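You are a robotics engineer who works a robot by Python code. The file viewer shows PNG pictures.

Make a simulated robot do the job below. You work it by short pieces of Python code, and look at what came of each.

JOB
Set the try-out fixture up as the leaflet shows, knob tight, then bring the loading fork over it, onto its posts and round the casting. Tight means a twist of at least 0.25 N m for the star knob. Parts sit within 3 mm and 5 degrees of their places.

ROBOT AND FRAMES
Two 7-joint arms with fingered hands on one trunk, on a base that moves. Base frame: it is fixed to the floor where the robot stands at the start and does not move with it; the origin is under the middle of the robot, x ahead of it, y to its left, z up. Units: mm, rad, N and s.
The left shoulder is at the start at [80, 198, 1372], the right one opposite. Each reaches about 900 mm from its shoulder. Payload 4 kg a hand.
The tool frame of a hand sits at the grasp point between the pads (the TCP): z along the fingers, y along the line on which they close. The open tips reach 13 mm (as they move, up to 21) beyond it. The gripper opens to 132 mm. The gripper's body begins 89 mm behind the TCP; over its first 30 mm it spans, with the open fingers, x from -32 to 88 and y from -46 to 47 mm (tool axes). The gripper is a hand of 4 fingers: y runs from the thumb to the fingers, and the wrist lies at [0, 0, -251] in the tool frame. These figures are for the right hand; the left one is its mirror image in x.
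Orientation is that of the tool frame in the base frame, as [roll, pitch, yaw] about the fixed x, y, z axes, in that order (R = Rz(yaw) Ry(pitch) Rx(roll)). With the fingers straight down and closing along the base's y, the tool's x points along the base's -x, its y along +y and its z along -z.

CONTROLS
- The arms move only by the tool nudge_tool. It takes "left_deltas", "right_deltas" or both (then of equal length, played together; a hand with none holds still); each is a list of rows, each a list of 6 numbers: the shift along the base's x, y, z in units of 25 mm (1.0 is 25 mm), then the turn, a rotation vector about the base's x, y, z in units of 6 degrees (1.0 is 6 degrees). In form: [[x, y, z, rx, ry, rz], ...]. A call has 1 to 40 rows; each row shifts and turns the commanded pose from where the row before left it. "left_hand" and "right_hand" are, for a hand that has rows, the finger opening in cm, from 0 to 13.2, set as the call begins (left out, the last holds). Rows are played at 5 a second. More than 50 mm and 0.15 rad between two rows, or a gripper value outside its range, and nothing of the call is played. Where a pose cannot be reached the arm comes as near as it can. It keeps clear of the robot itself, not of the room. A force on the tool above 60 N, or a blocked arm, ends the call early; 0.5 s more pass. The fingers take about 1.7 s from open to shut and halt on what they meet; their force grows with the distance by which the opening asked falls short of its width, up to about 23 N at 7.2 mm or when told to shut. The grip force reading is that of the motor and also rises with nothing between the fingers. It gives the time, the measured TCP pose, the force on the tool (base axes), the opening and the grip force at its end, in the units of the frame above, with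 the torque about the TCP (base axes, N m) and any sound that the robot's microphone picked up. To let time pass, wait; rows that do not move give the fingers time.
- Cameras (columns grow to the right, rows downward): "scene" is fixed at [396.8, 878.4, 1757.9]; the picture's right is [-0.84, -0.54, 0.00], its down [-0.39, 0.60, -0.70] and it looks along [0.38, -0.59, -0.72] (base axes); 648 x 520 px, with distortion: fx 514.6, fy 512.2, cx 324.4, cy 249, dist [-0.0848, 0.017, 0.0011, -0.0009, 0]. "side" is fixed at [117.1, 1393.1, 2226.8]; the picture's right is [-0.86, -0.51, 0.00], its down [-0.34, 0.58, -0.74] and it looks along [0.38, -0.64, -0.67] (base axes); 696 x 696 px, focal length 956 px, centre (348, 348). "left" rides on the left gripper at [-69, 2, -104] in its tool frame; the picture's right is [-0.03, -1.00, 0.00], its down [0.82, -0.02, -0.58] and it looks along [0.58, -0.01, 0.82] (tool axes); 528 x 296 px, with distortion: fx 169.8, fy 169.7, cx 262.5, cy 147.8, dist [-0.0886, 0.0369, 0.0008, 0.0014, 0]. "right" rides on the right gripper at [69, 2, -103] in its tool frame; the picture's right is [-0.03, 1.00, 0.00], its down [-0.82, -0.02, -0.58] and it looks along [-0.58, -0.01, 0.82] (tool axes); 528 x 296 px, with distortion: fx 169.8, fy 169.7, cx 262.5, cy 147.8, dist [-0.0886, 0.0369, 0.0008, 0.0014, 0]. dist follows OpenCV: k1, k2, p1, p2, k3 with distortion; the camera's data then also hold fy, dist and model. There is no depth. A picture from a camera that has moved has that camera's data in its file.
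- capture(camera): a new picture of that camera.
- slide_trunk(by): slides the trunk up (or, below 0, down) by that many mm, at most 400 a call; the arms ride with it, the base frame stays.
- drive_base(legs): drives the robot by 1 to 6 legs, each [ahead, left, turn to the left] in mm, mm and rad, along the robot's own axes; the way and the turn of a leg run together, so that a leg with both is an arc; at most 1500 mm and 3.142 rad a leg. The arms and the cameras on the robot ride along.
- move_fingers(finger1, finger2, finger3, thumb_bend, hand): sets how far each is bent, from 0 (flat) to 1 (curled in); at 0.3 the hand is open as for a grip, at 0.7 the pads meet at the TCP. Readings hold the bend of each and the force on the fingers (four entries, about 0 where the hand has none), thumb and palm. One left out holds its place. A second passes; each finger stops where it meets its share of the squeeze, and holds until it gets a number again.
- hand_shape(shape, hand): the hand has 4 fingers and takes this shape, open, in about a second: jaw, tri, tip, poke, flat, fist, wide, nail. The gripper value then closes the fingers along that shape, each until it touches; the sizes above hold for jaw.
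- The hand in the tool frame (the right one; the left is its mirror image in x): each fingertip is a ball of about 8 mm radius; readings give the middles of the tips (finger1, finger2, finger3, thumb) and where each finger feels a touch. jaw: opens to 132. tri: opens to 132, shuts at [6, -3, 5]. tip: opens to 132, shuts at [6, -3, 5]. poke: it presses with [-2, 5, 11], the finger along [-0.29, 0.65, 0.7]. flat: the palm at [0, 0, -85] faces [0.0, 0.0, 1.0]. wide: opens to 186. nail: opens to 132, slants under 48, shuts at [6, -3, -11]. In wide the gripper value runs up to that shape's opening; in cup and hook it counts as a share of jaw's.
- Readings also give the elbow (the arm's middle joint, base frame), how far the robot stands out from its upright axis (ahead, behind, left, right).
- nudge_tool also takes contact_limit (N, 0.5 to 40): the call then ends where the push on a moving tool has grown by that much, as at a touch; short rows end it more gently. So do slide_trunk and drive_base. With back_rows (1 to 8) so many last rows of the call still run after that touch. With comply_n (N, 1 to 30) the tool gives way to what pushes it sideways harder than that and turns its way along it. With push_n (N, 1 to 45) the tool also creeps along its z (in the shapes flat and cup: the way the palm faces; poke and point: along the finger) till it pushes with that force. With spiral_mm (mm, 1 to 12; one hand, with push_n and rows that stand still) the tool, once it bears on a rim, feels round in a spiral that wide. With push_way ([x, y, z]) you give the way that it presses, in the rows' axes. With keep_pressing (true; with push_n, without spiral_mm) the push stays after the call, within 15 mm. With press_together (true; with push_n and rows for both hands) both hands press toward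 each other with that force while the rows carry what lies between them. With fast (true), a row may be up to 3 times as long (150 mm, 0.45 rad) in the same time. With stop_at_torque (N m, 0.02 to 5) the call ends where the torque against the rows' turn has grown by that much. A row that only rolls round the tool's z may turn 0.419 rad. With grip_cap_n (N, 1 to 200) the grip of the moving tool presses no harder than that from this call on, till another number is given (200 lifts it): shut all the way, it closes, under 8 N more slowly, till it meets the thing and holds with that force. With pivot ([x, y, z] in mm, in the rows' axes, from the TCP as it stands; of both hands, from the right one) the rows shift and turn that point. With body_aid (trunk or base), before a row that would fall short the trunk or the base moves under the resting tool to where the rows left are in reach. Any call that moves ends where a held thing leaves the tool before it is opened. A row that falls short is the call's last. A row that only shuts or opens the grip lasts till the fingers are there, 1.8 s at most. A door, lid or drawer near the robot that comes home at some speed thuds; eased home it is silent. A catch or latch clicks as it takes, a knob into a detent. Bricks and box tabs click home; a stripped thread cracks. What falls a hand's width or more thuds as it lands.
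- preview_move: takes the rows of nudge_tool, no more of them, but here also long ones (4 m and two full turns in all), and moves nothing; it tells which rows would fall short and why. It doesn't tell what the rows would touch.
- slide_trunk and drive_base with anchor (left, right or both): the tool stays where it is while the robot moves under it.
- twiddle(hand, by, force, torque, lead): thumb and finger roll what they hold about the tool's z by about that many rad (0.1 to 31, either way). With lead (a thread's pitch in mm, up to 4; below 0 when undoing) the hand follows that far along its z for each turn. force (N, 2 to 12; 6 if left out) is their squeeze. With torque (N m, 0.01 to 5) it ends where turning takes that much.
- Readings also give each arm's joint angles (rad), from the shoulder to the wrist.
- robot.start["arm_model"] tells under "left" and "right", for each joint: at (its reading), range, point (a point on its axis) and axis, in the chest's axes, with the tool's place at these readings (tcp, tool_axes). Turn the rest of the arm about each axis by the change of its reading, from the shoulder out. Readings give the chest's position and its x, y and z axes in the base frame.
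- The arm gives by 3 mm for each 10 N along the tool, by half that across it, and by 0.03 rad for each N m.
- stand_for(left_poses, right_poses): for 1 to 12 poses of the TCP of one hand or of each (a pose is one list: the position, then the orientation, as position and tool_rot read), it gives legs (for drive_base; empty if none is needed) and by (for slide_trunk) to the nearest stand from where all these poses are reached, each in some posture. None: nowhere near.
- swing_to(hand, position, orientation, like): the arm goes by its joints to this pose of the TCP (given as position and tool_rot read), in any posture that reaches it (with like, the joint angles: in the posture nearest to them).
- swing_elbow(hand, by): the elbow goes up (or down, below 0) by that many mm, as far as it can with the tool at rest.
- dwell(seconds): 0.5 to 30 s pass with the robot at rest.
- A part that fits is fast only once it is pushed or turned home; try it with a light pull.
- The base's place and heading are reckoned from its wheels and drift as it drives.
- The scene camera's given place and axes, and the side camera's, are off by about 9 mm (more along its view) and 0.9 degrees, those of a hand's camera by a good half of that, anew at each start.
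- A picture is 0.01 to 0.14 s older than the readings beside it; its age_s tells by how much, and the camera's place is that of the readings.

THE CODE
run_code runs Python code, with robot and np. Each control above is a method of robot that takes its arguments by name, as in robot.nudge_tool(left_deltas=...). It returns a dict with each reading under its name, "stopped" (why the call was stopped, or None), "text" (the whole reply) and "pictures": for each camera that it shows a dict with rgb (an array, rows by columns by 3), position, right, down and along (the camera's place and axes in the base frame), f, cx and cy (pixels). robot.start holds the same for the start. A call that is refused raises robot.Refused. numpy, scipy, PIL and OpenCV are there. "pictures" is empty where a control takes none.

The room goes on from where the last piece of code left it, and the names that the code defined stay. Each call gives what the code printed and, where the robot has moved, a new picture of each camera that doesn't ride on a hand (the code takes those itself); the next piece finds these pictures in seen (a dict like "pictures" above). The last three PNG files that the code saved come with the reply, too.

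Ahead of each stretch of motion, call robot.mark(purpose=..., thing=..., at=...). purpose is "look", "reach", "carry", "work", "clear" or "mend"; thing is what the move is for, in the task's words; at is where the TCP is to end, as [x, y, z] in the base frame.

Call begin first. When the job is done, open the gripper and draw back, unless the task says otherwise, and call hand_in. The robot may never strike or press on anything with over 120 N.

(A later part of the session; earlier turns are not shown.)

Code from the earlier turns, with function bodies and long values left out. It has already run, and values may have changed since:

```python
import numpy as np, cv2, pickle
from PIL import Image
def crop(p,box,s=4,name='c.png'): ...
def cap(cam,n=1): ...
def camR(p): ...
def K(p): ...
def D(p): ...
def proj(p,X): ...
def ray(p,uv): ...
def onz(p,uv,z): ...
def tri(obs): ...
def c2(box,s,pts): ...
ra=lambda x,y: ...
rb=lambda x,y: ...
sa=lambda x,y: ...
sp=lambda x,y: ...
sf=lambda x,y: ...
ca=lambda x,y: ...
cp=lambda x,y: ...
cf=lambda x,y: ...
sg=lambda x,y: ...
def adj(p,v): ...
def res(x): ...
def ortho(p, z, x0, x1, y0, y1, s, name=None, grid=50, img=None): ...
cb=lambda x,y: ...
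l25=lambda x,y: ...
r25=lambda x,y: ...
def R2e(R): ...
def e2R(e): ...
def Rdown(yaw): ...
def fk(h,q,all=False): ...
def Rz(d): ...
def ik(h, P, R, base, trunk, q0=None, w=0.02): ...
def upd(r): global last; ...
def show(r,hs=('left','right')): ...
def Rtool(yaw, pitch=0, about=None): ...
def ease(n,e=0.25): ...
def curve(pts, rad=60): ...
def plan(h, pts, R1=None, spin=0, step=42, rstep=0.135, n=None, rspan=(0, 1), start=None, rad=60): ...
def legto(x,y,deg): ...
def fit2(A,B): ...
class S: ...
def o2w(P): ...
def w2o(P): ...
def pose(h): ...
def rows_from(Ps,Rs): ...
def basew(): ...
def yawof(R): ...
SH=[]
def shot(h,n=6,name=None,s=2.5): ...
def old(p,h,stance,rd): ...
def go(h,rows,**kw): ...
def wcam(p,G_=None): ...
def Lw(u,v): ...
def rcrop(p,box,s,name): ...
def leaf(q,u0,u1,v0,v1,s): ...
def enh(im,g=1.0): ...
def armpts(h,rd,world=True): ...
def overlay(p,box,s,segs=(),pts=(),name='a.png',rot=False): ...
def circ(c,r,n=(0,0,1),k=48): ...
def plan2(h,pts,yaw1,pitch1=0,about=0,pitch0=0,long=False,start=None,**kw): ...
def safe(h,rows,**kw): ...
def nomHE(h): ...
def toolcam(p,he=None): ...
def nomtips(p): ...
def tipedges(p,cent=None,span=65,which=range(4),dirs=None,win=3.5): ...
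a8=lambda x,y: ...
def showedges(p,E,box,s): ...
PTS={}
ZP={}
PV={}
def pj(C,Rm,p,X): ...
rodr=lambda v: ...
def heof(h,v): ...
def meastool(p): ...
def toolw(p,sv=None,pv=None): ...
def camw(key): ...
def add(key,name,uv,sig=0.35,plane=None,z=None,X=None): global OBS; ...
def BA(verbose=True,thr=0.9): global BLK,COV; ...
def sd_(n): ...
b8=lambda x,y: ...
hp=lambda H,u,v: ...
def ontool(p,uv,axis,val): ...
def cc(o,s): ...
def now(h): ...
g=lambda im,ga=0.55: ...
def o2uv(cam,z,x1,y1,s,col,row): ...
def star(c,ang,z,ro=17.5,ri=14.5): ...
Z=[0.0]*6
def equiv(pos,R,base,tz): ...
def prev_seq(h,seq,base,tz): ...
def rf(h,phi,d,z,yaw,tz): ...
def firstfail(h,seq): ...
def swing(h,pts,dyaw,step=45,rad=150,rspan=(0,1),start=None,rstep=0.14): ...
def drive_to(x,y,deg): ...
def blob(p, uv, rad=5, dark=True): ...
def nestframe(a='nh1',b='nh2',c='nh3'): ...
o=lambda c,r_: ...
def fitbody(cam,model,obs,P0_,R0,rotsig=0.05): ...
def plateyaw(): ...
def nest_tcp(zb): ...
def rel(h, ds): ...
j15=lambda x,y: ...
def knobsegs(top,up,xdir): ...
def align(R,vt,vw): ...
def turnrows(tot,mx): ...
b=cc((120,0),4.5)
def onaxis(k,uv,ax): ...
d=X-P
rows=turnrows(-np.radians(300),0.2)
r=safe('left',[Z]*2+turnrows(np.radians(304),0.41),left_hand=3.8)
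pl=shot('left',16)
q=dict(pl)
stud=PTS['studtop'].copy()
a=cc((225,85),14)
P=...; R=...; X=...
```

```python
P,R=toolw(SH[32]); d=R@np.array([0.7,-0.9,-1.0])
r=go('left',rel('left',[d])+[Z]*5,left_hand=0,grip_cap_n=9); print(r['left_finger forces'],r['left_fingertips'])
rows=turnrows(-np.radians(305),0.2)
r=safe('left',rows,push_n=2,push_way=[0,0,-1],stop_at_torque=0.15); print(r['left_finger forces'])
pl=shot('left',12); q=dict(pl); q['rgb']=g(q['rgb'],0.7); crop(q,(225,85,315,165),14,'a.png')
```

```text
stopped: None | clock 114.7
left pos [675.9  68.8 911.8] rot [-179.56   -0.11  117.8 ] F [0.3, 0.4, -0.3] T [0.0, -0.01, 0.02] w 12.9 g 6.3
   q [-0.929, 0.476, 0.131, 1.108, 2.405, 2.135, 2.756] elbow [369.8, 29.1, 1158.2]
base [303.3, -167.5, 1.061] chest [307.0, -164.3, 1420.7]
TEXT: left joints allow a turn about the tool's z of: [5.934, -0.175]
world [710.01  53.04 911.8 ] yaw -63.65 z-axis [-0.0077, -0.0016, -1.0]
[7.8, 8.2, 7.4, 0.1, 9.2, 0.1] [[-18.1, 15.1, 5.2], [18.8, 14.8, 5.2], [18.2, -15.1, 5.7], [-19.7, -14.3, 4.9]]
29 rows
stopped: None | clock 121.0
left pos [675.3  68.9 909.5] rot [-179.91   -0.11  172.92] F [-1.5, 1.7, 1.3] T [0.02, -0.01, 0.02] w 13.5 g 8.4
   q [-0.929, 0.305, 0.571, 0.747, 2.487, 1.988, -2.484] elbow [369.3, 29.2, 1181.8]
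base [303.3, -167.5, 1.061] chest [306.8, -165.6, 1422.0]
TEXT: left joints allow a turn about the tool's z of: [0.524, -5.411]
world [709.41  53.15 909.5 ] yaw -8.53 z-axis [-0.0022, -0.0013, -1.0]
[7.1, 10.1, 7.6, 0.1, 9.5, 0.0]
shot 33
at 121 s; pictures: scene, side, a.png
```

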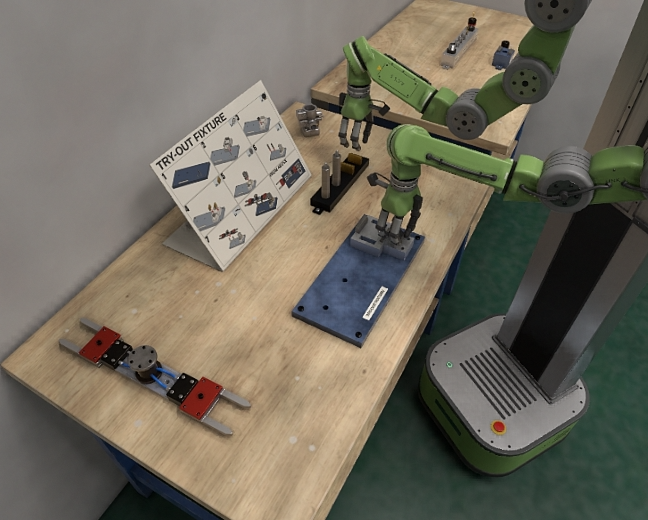

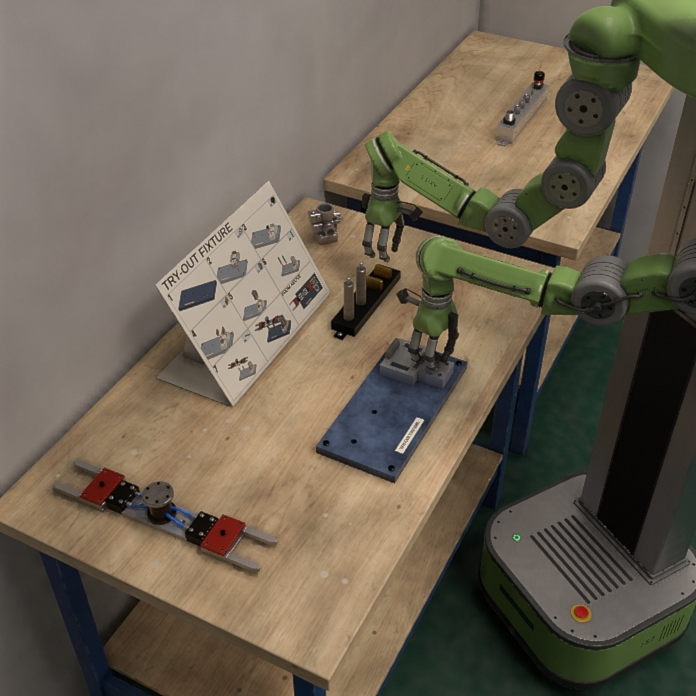

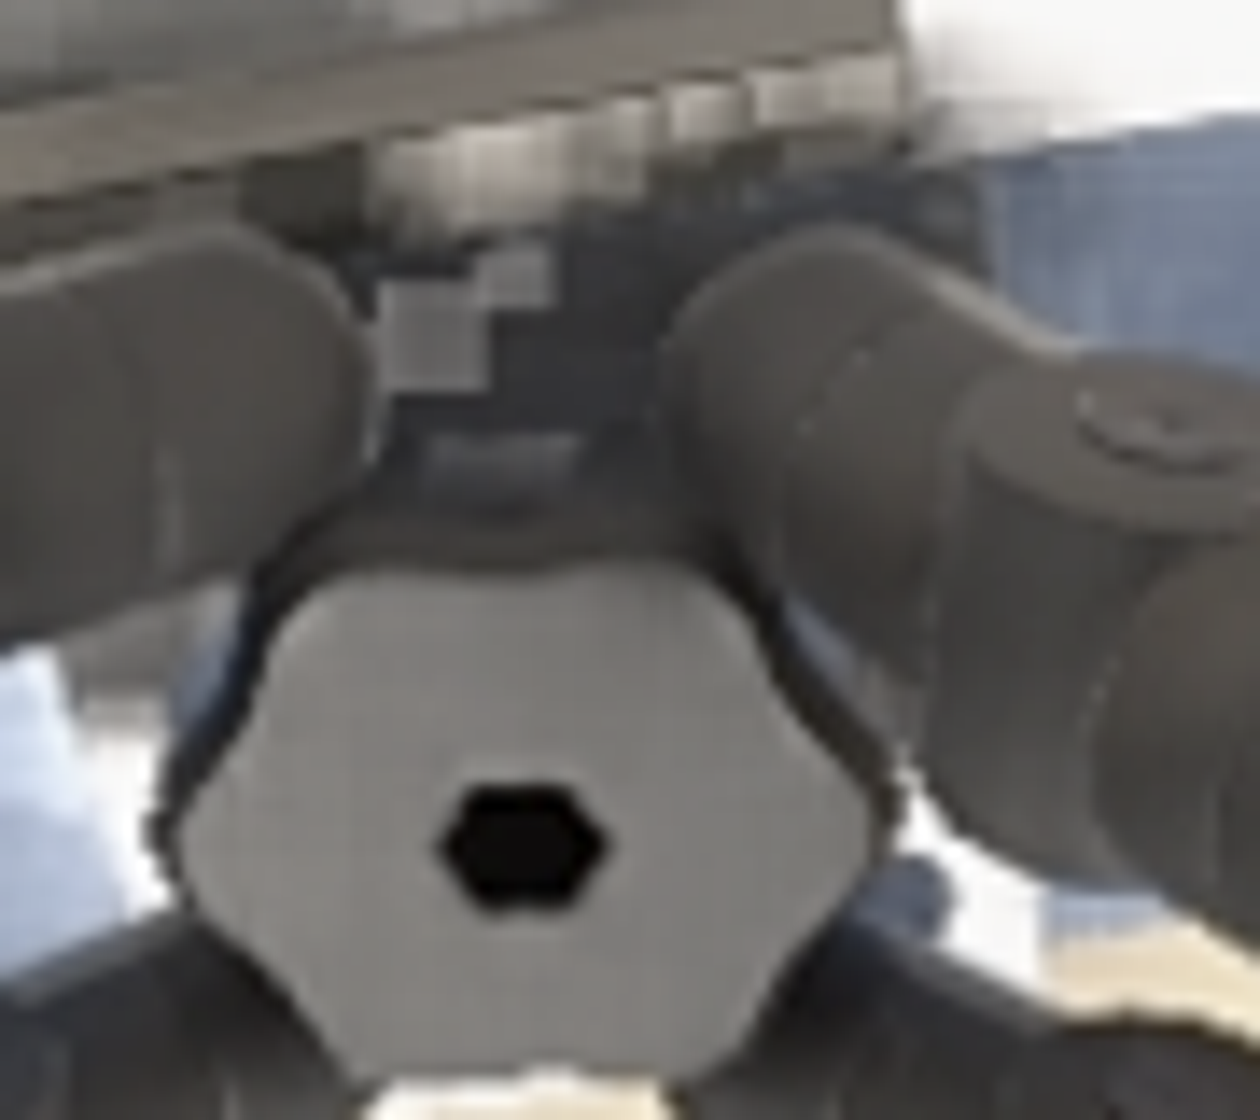

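```python
r=safe('left',[Z]*2+turnrows(np.radians(301),0.41),left_hand=3.8)
pl=shot('left',16); q=dict(pl); q['rgb']=g(q['rgb'],0.7); crop(q,(225,85,315,165),14,'a.png'); crop(pl,(120,0,400,140),4.5,'b.png')
s1=cap('side',8); s2=cap('scene',8)
Image.fromarray(g(np.hstack([np.array(crop(s1,(405,335,465,395),11,'tmp.jpg')),np.array(crop(s2,(370,210,430,270),11,'tmp.jpg'))]),0.65)).save('c.png')
```

```text
16 rows
stopped: None | clock 125.7
left pos [675.4  68.8 909.2] rot [-179.97   -0.11  114.48] F [0.4, 1.0, 0.7] T [0.03, -0.01, -0.02] w 38.2 g 0.0
   q [-0.93, 0.464, 0.145, 1.103, 2.412, 2.119, 2.707] elbow [372.5, 24.6, 1153.8]
base [303.3, -167.5, 1.061] chest [306.8, -165.6, 1422.4]
TEXT: left joints allow a turn about the tool's z of: [5.76, -0.175]
world [709.51  53.05 909.2 ] yaw -66.97 z-axis [-0.0013, 0.0016, -1.0]
shot 34
at 126 s; pictures: scene, side, a.png, b.png, c.png
```

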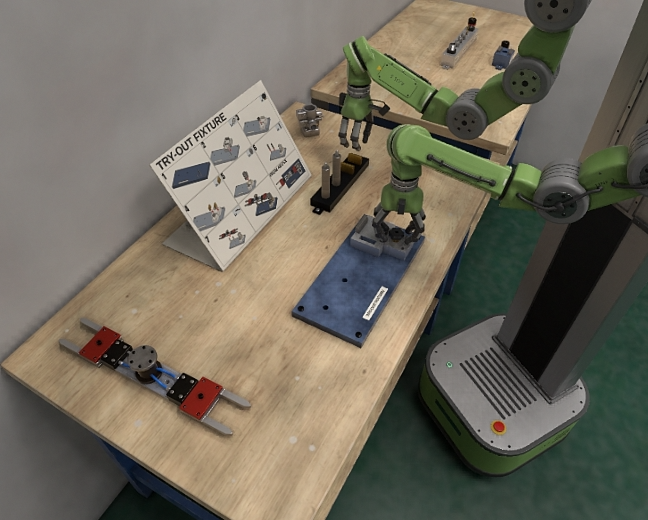

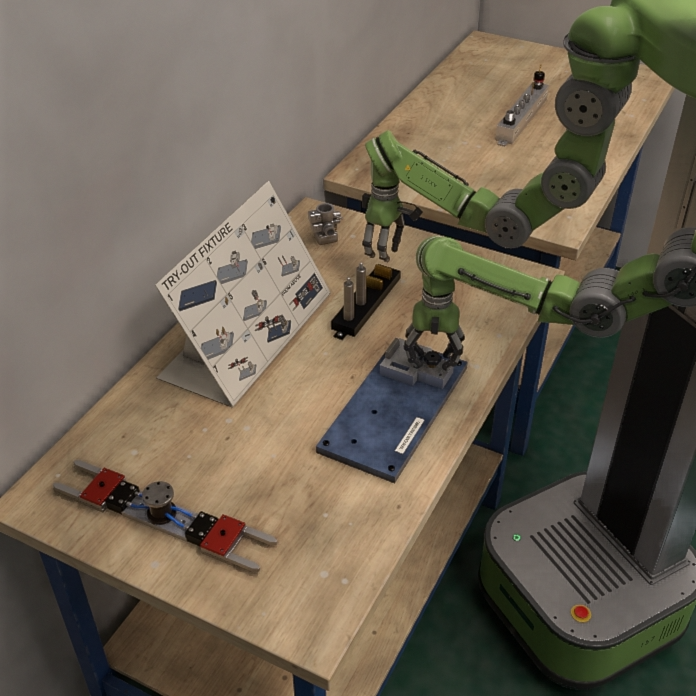

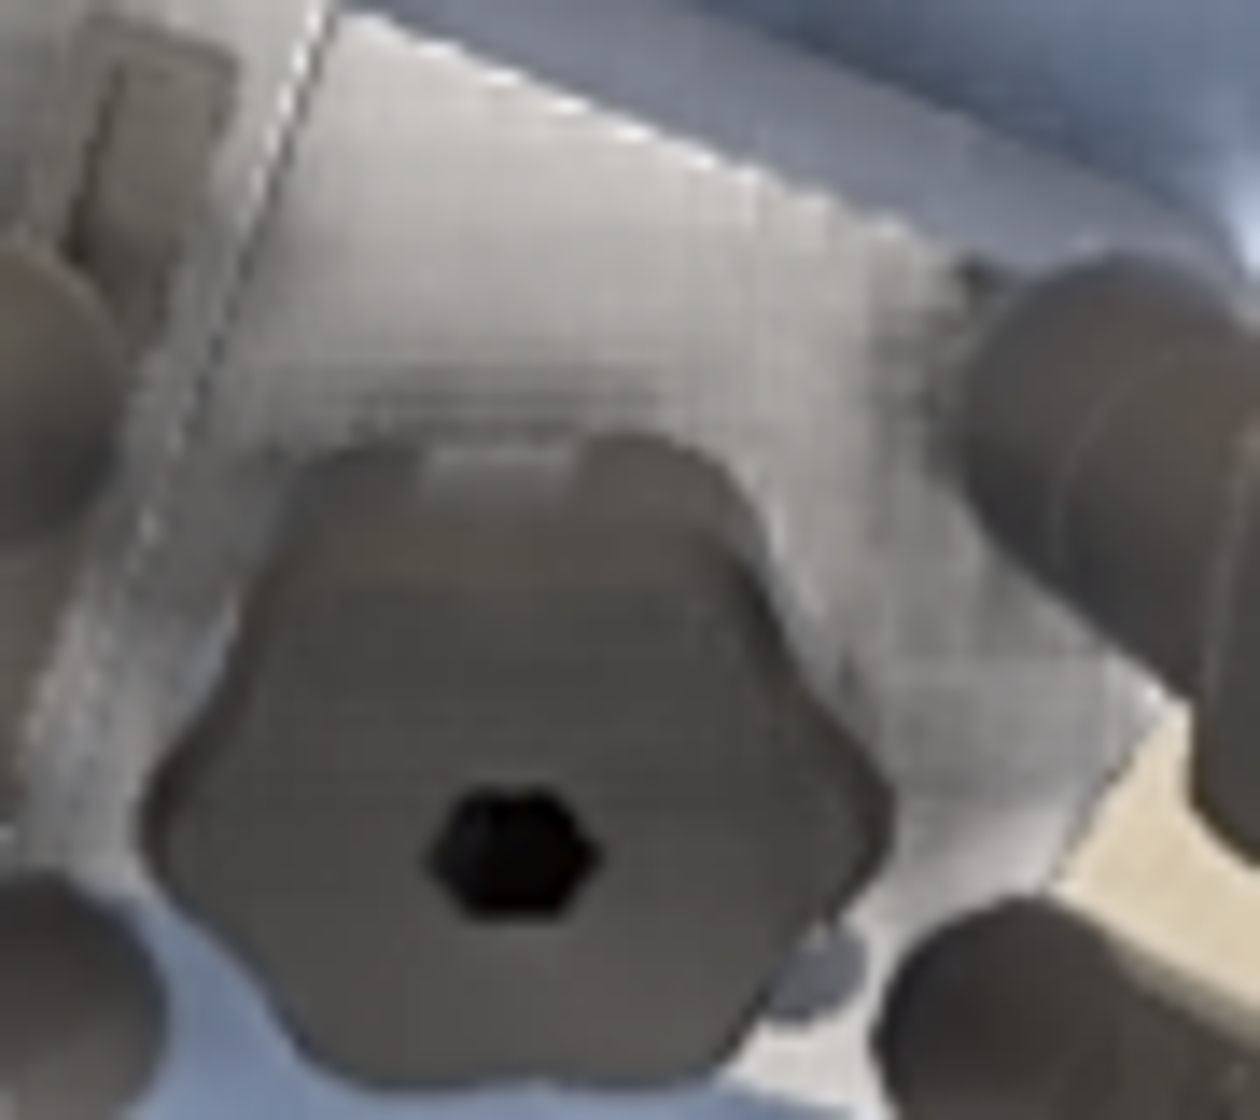

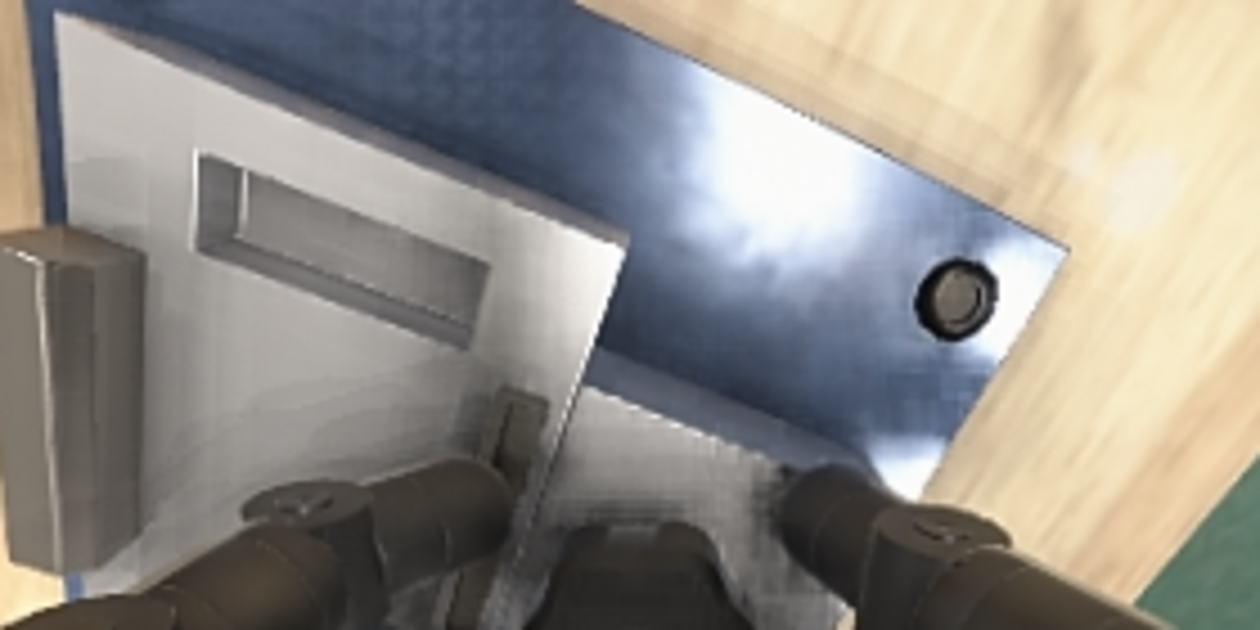

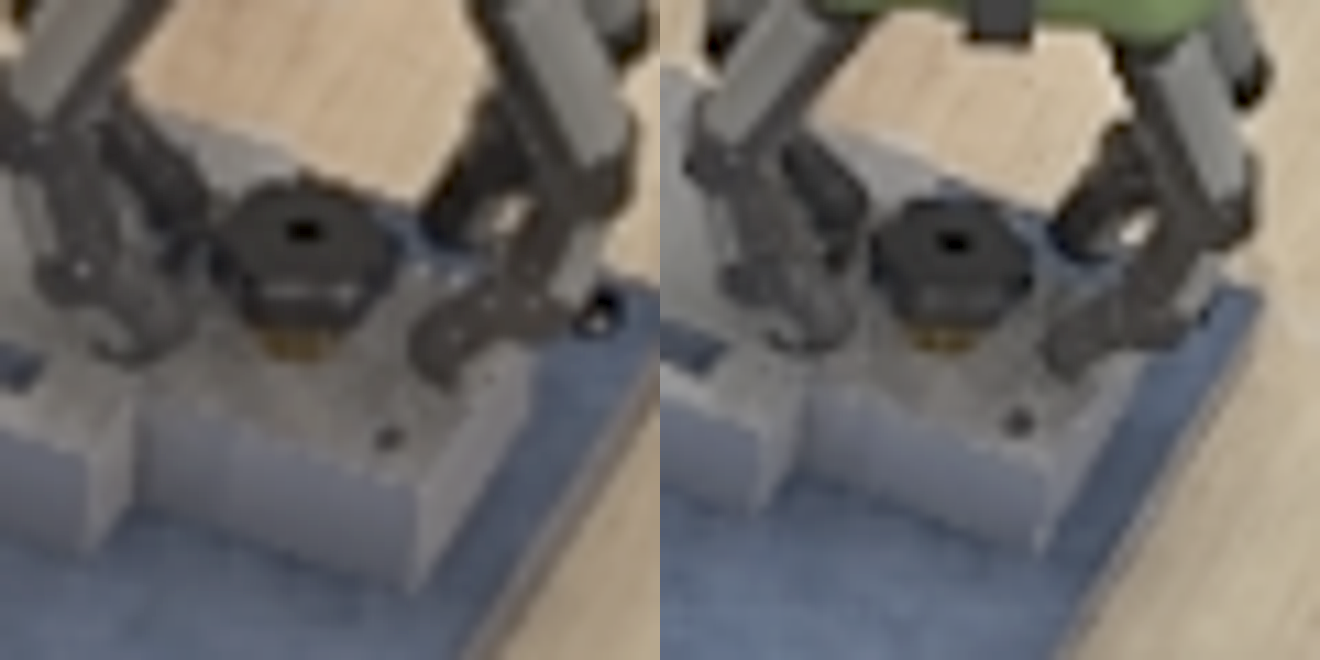

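```python
for n,uv in {'b4':b(957,298),'pc4':b(1071,250),'Pnw1':b(627,248),'Pnw4':b(55,11),'PnsA4':b(194,250),'PnsA3':b(470,351),'PnsA2':b(492,266),'PnsA1':b(197,148)}.items(): add(34,n,uv,0.4)
BA(False); stud=PTS['studtop'].copy(); P,R=toolw(SH[34]); X=onaxis(34,a(513,857),stud); print(X,P,R.T@(X-P))
d=R@np.array([0.3,0.5,-1.8])
r=go('left',rel('left',[d])+[Z]*5,left_hand=0,grip_cap_n=9); print(r['left_finger forces'])
rows=turnrows(-np.radians(305),0.2)
r=safe('left',rows,push_n=2,push_way=[0,0,-1],stop_at_torque=0.15); print(r['left_finger forces'])
pl=shot('left',12); q=dict(pl); q['rgb']=g(q['rgb'],0.7); crop(q,(225,85,315,165),14,'a.png')
```

```text
[710.56  52.43 913.79] [709.97  51.99 909.39] [ 0.18  0.71 -4.4 ]
stopped: None | clock 127.4
left pos [676.3  68.2 911.5] rot [-179.85   -0.06  114.08] F [-1.5, -0.4, -0.4] T [0.02, -0.02, -0.02] w 15.6 g 6.3
   q [-0.93, 0.466, 0.147, 1.101, 2.409, 2.126, 2.698] elbow [372.5, 24.6, 1153.8]
base [303.3, -167.5, 1.061] chest [307.0, -165.6, 1422.4]
TEXT: left joints allow a turn about the tool's z of: [5.76, -0.175]
world [710.38  52.42 911.5 ] yaw -67.37 z-axis [-0.0028, -0.0001, -1.0]
[5.1, 4.6, 4.3, 0.1, 5.5, 0.0]
29 rows
stopped: None | clock 133.7
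left pos [677.   69.  909.7] rot [-179.85   -0.17  169.48] F [0.2, -1.5, 2.8] T [-0.02, 0.0, 0.04] w 15.5 g 8.7
   q [-0.927, 0.302, 0.588, 0.726, 2.492, 1.977, -2.541] elbow [371.0, 28.8, 1183.1]
base [303.3, -167.5, 1.061] chest [306.7, -165.9, 1422.4]
TEXT: left joints allow a turn about the tool's z of: [0.524, -5.585]
world [711.1  53.2 909.7] yaw -11.96 z-axis [-0.0035, -0.0019, -1.0]
[8.6, 9.2, 10.1, 0.0, 11.2, 0.0]
shot 35
at 134 s; pictures: scene, side, a.png
```

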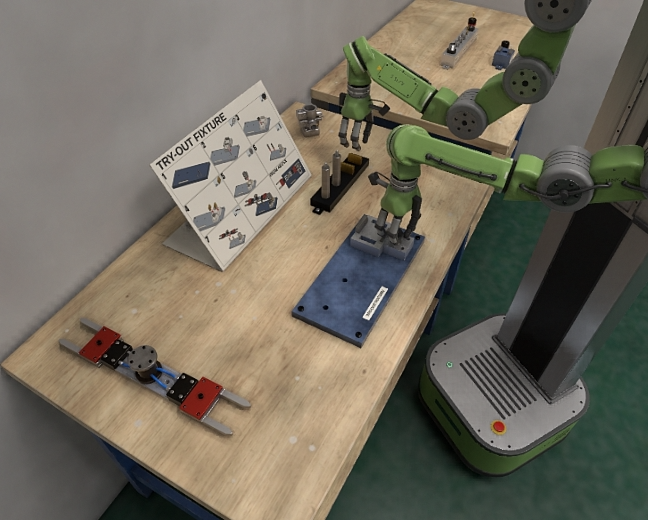

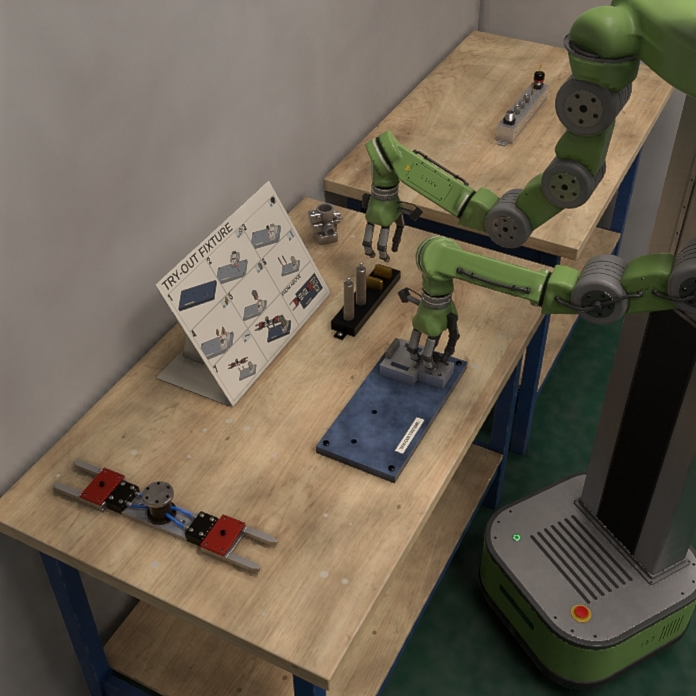

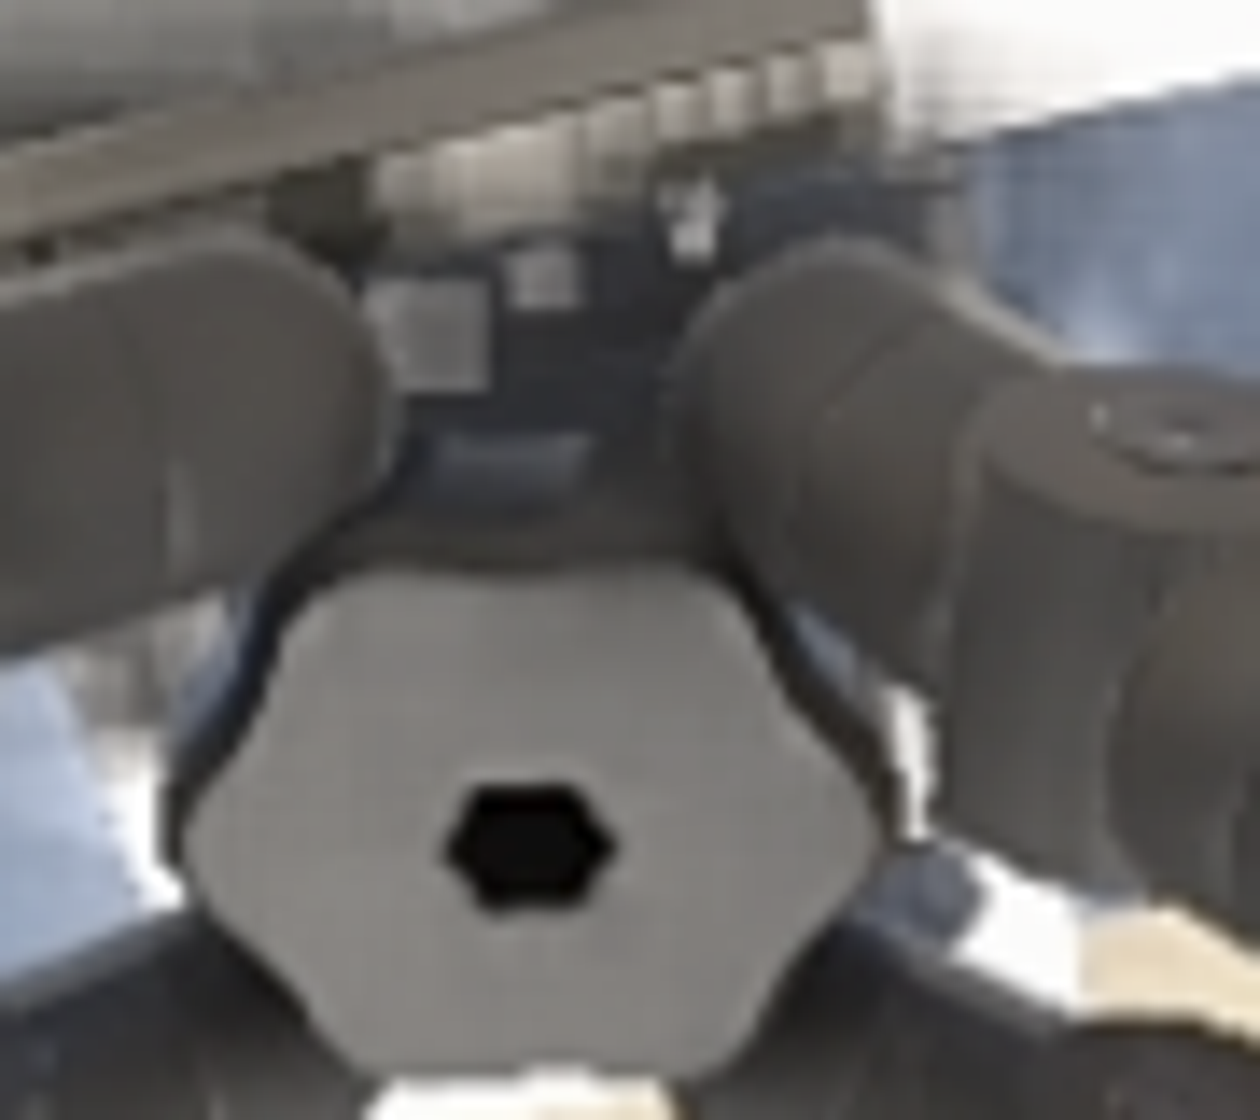

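```python
r=safe('left',[Z]*2+turnrows(np.radians(301),0.41),left_hand=3.8)
pl=shot('left',16); q=dict(pl); q['rgb']=g(q['rgb'],0.7); crop(q,(225,85,315,165),14,'a.png'); crop(pl,(120,0,400,140),4.5,'b.png')
r=go('left',rel('left',[[0,0,1.0]])+[Z]*5,left_hand=0,grip_cap_n=9); print(r['left_finger forces'])
rows=turnrows(-np.radians(305),0.2)
r=safe('left',rows,push_n=2,push_way=[0,0,-1],stop_at_torque=0.15); print(r['left_finger forces'])
pl=shot('left',12); q=dict(pl); q['rgb']=g(q['rgb'],0.7); crop(q,(225,85,315,165),14,'c.png')
```

```text
16 rows
stopped: None | clock 138.2
left pos [676.6  68.7 909.7] rot [-179.97    0.    110.58] F [0.3, 0.2, -0.1] T [0.0, -0.03, -0.01] w 39.4 g 0.1
   q [-0.929, 0.461, 0.155, 1.093, 2.416, 2.114, 2.641] elbow [367.3, 25.7, 1152.4]
base [303.3, -167.5, 1.061] chest [307.0, -165.5, 1422.4]
TEXT: left joints allow a turn about the tool's z of: [5.76, -0.349]
world [710.69  52.91 909.7 ] yaw -70.86 z-axis [-0.0006, -0.0002, -1.0]
shot 36
stopped: None | clock 139.9
left pos [676.3  68.6 908.8] rot [-179.79    0.    110.29] F [-1.8, 1.1, 0.3] T [0.02, -0.02, -0.03] w 21.2 g 8.0
   q [-0.93, 0.463, 0.155, 1.091, 2.416, 2.114, 2.637] elbow [367.3, 25.7, 1152.4]
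base [303.3, -167.5, 1.061] chest [306.0, -165.4, 1422.1]
TEXT: left joints allow a turn about the tool's z of: [5.76, -0.349]
world [710.39  52.82 908.8 ] yaw -71.15 z-axis [-0.0034, -0.0012, -1.0]
[0.7, 4.8, 3.8, 0.0, 3.6, 0.1]
29 rows
stopped: stopped in row 6 (left hand): the torque grew by the amount asked; the commanded pose is now the measured one | clock 141.7
left pos [676.9  68.9 909. ] rot [-179.91    0.4    63.54] F [-3.4, 2.1, 1.2] T [0.01, 0.06, 0.01] w 16.2 g 9.7
   q [-0.925, 0.449, 0.206, 1.038, 2.431, 2.096, 1.827] elbow [370.0, 29.5, 1155.9]
base [303.3, -167.5, 1.061] chest [305.5, -165.5, 1422.2]
TEXT: left joints allow a turn about the tool's z of: [4.887, -1.047] | stopped in row 6 (left hand): the torque grew by the amount asked; the commanded pose is now the measured one
world [711.   53.1 909. ] yaw -117.9 z-axis [-0.0047, -0.0054, -1.0]
[4.5, 10.7, 8.8, 0.0, 13.7, 0.0]
shot 37
at 142 s; pictures: scene, side, a.png, b.png, c.png
```

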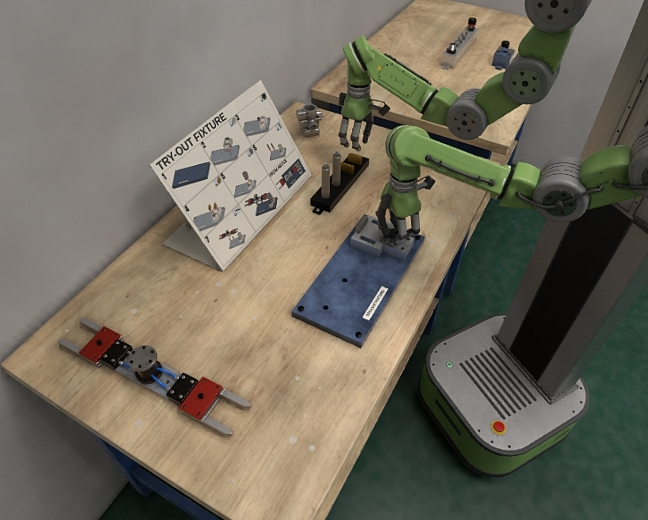

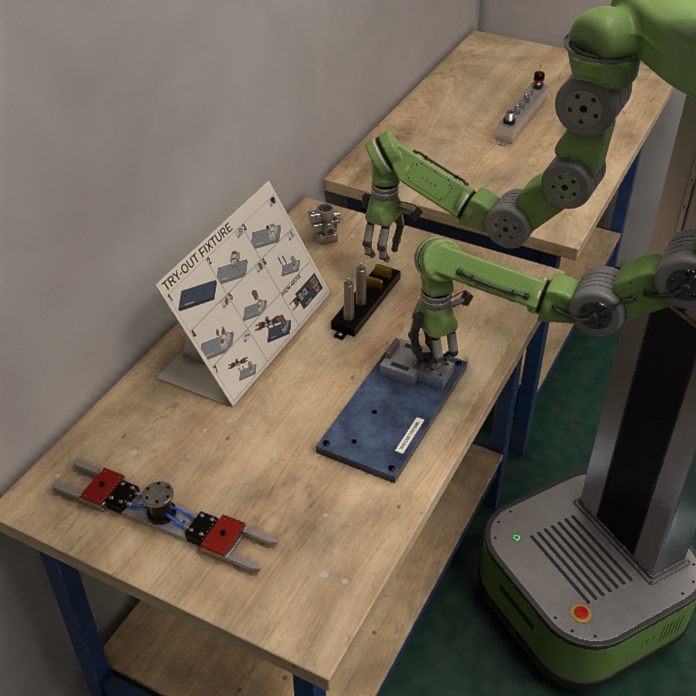

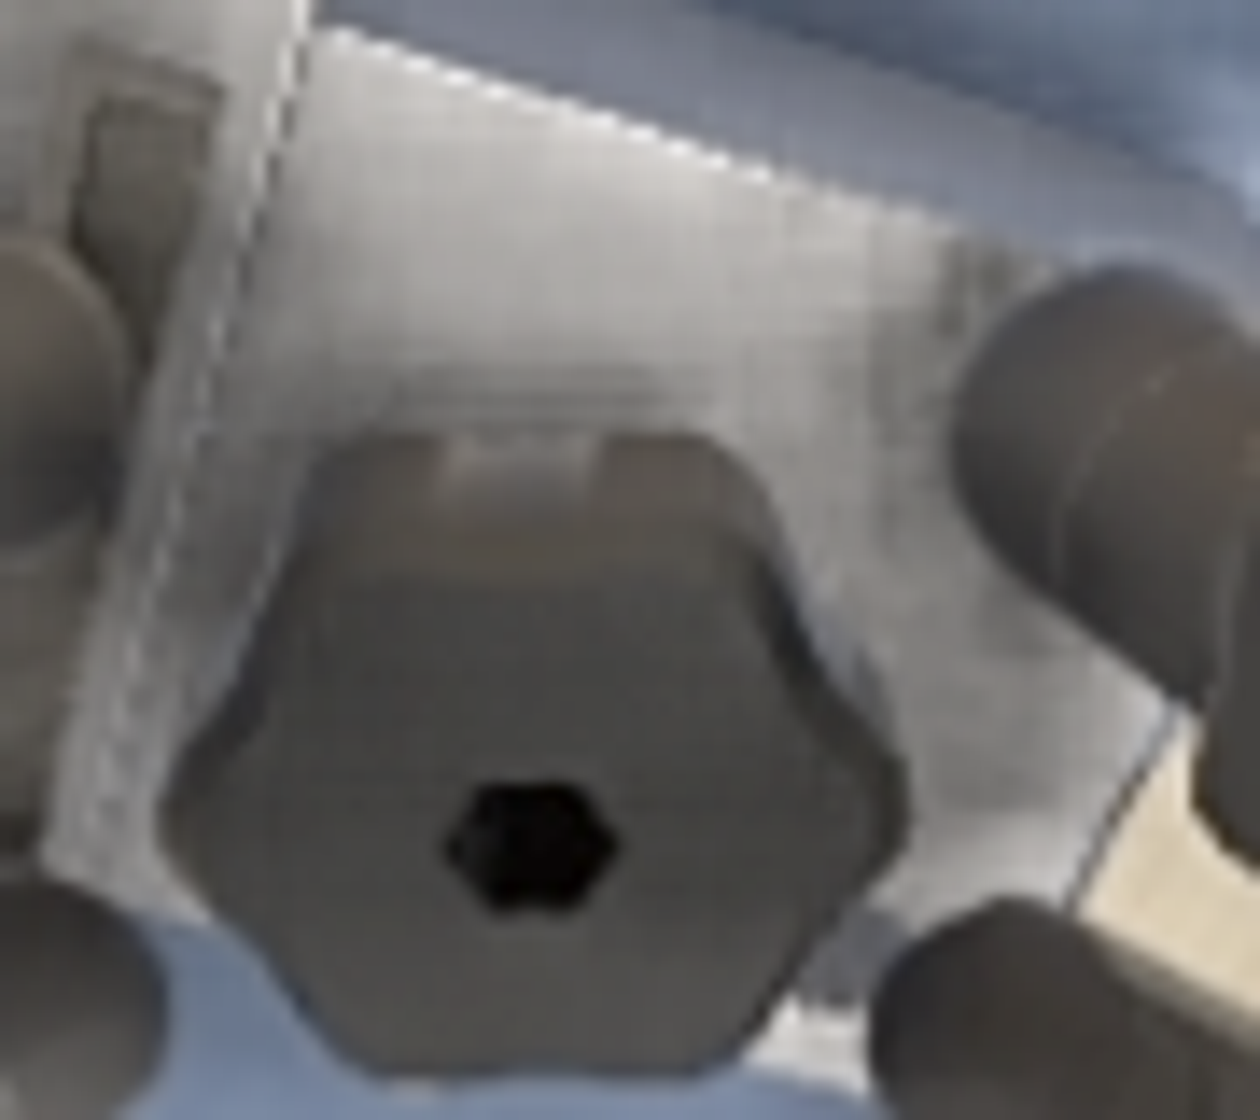

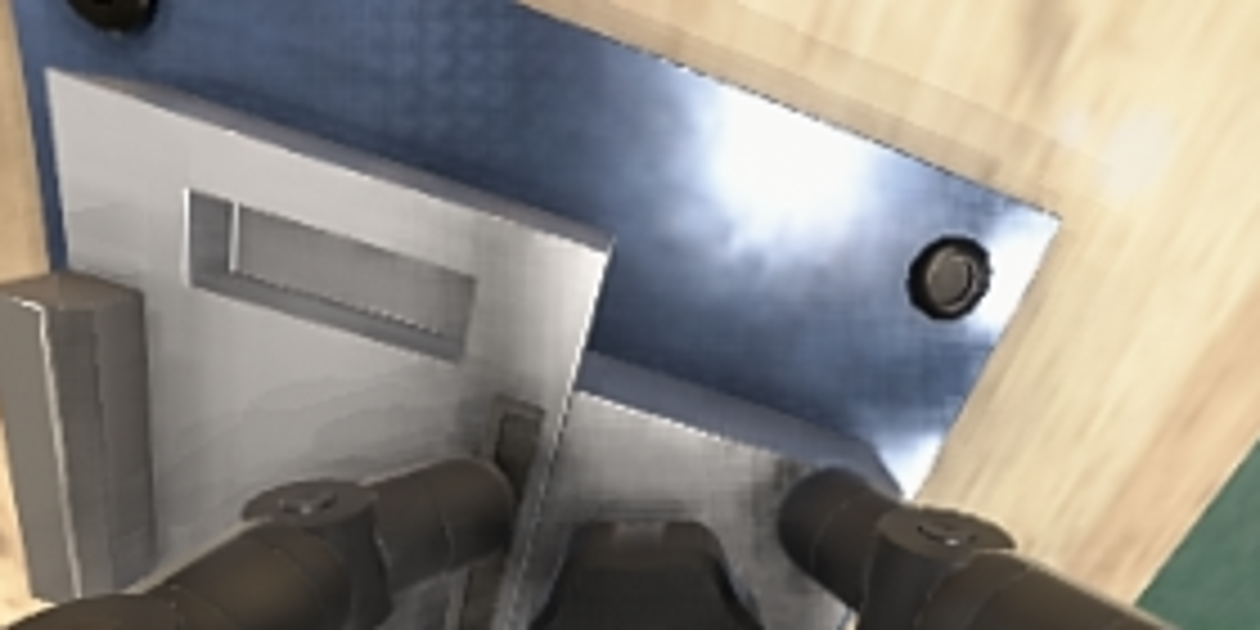

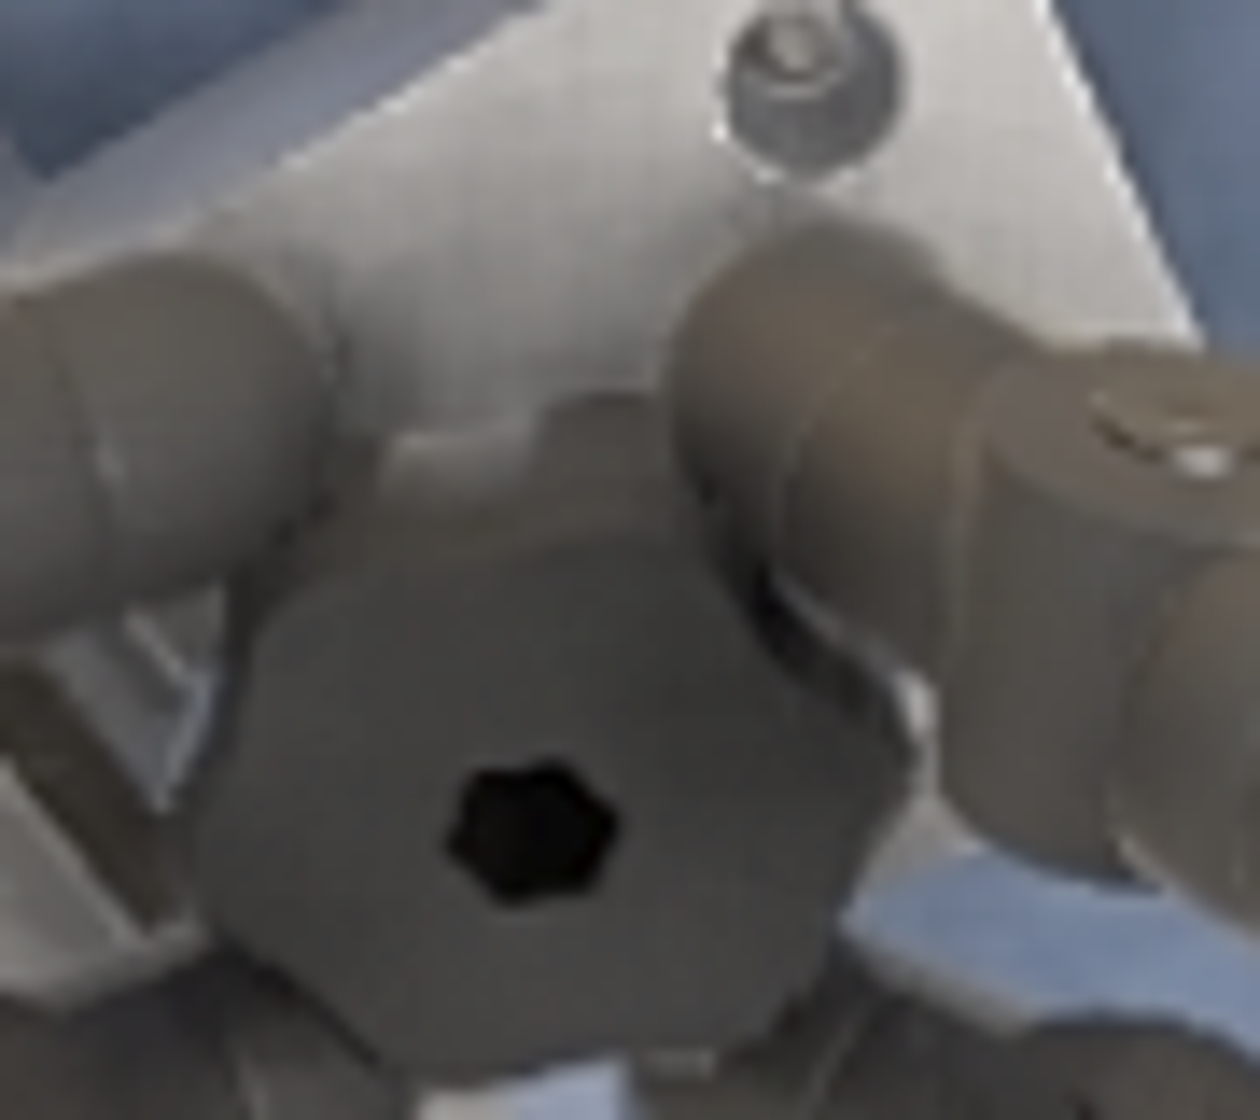

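```python
r=go('left',[Z]*4,left_hand=0,grip_cap_n=200); print(r['left_finger forces'],r['left_fingertips'])
t0=r['left_ft_torque'][2]; print('torque before',t0)
rows=[[0,0,0,0,0,-0.03/np.radians(6)]]*36
r=go('left',rows,stop_at_torque=max(0.2,0.40-t0)); print(r['left_finger forces'],r['left_fingertips'])
pl=shot('left',12); q=dict(pl); q['rgb']=g(q['rgb'],0.7); crop(q,(225,85,315,165),14,'c.png')
```

```text
stopped: None | clock 142.6
left pos [677.4  70.7 907.2] rot [-179.79    0.4    63.25] F [-2.2, 2.1, 0.1] T [0.01, 0.04, -0.05] w 16.8 g 23.3
   q [-0.925, 0.449, 0.206, 1.038, 2.431, 2.093, 1.826] elbow [370.0, 29.5, 1155.9]
base [303.3, -167.5, 1.061] chest [305.8, -165.3, 1422.2]
TEXT: left joints allow a turn about the tool's z of: [4.887, -1.047]
world [711.54  54.89 907.2 ] yaw -118.19 z-axis [-0.0065, -0.0045, -1.0]
[20.2, 26.2, 21.0, 0.0, 26.9, 0.0] [[-18.2, 14.6, 1.9], [17.5, 11.0, 3.0], [17.5, -11.1, 3.4], [-19.9, -12.2, 2.9]]
torque before -0.05
stopped: stopped in row 31 (left hand): the torque grew by the amount asked; the commanded pose is now the measured one | clock 150.8
left pos [677.6  69.4 906.9] rot [179.79   0.34  13.69] F [4.7, -1.3, 0.6] T [-0.02, 0.01, 0.12] w 14.7 g 22.7
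   q [-0.927, 0.422, 0.269, 0.988, 2.443, 2.072, 0.976] elbow [369.8, 29.5, 1161.7]
base [303.3, -167.5, 1.061] chest [308.7, -165.4, 1422.2]
TEXT: left joints allow a turn about the tool's z of: [4.014, -1.92] | stopped in row 31 (left hand): the torque grew by the amount asked; the commanded pose is now the measured one
world [711.71  53.58 906.9 ] yaw -167.75 z-axis [-0.0051, -0.0048, -1.0]
[20.6, 35.4, 22.6, 0.0, 35.6, 0.0] [[-18.4, 16.2, 1.5], [17.9, 7.4, 2.3], [17.6, -9.6, 2.9], [-22.7, -8.3, 2.0]]
shot 38
at 151 s; pictures: scene, side, c.png
```

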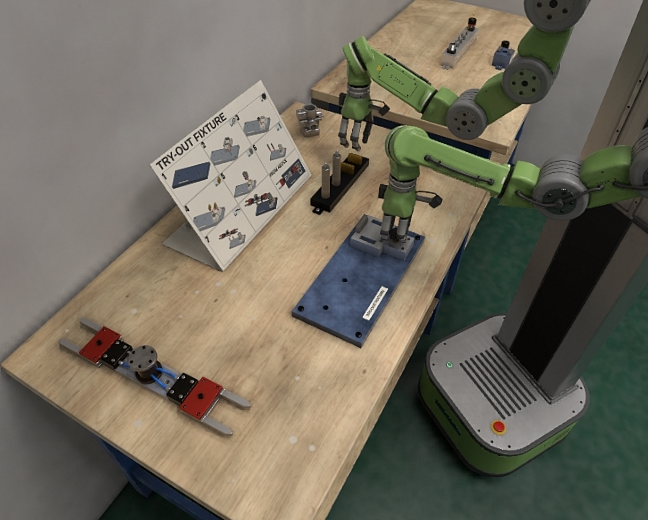

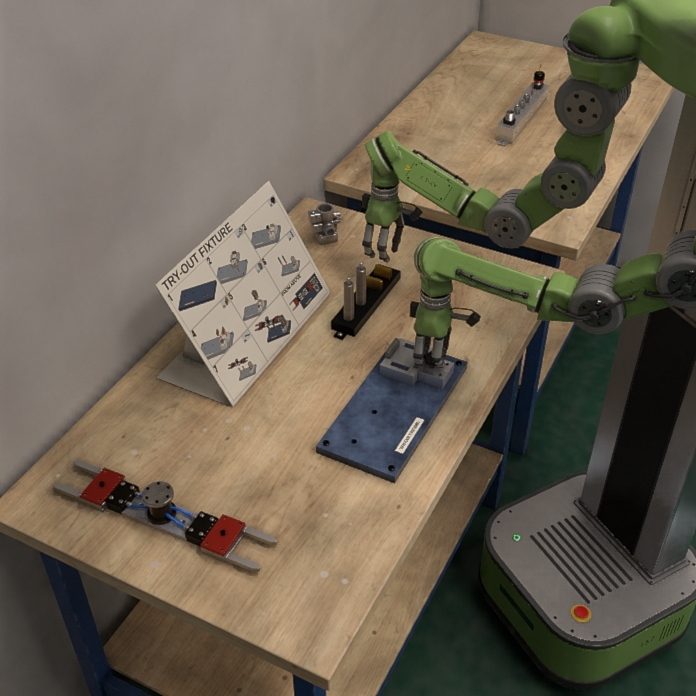

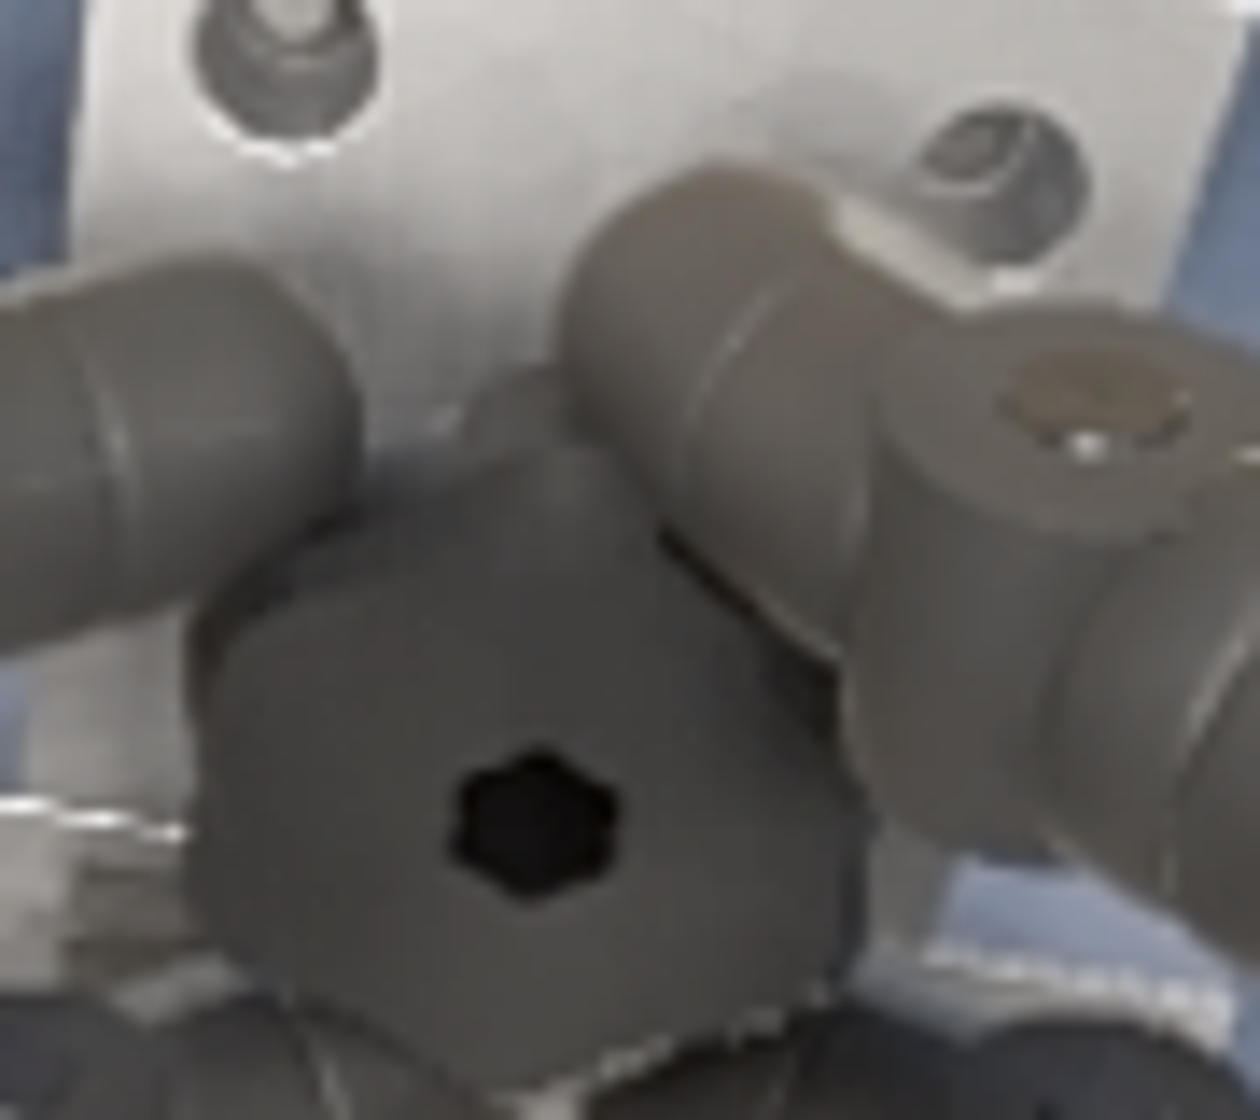

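```python
robot.mark(purpose='clear',thing='star knob',at=list(map(float,w2o([440,250,1030]))))
P,R=pose('left')
rows=[Z]*3+plan2('left',[P+[0,0,75],[600,170,1020],[440,250,1030]],235,start=(P,R),rad=50,step=36,yspan=(0.2,1))
r=safe('left',rows,left_hand=6.0)
pr=shot('right',12); crop(pr,(215,60,400,150),7.5,'a.png'); crop(pr,(190,190,250,270),13,'b.png')
s1=cap('side',8); s2=cap('scene',8)
Image.fromarray(g(np.hstack([np.array(crop(s1,(375,330,465,400),8,'tmp.jpg')),np.array(crop(s2,(340,205,430,275),8,'tmp.jpg'))]),0.65)).save('c.png')
```

```text
yaw turn 42.8
16 rows
stopped: None | clock 155.6
left pos [ 401.6  260.4 1030.7] rot [-179.97   -0.06   56.32] F [0.0, -0.5, 0.5] T [-0.01, -0.03, 0.01] w 60.9 g 0.1
   q [-0.218, -0.567, 1.323, 1.225, 2.07, 2.609, 0.639] elbow [203.2, 40.1, 1195.3]
base [303.3, -167.5, 1.061] chest [305.5, -164.9, 1433.3]
TEXT: left joints allow a turn about the tool's z of: [3.665, -2.443]
world [ 440.61  251.48 1030.7 ] yaw -125.12 z-axis [0.0001, 0.0012, -1.0]
shot 39
at 156 s; pictures: scene, side, a.png, b.png, c.png
```

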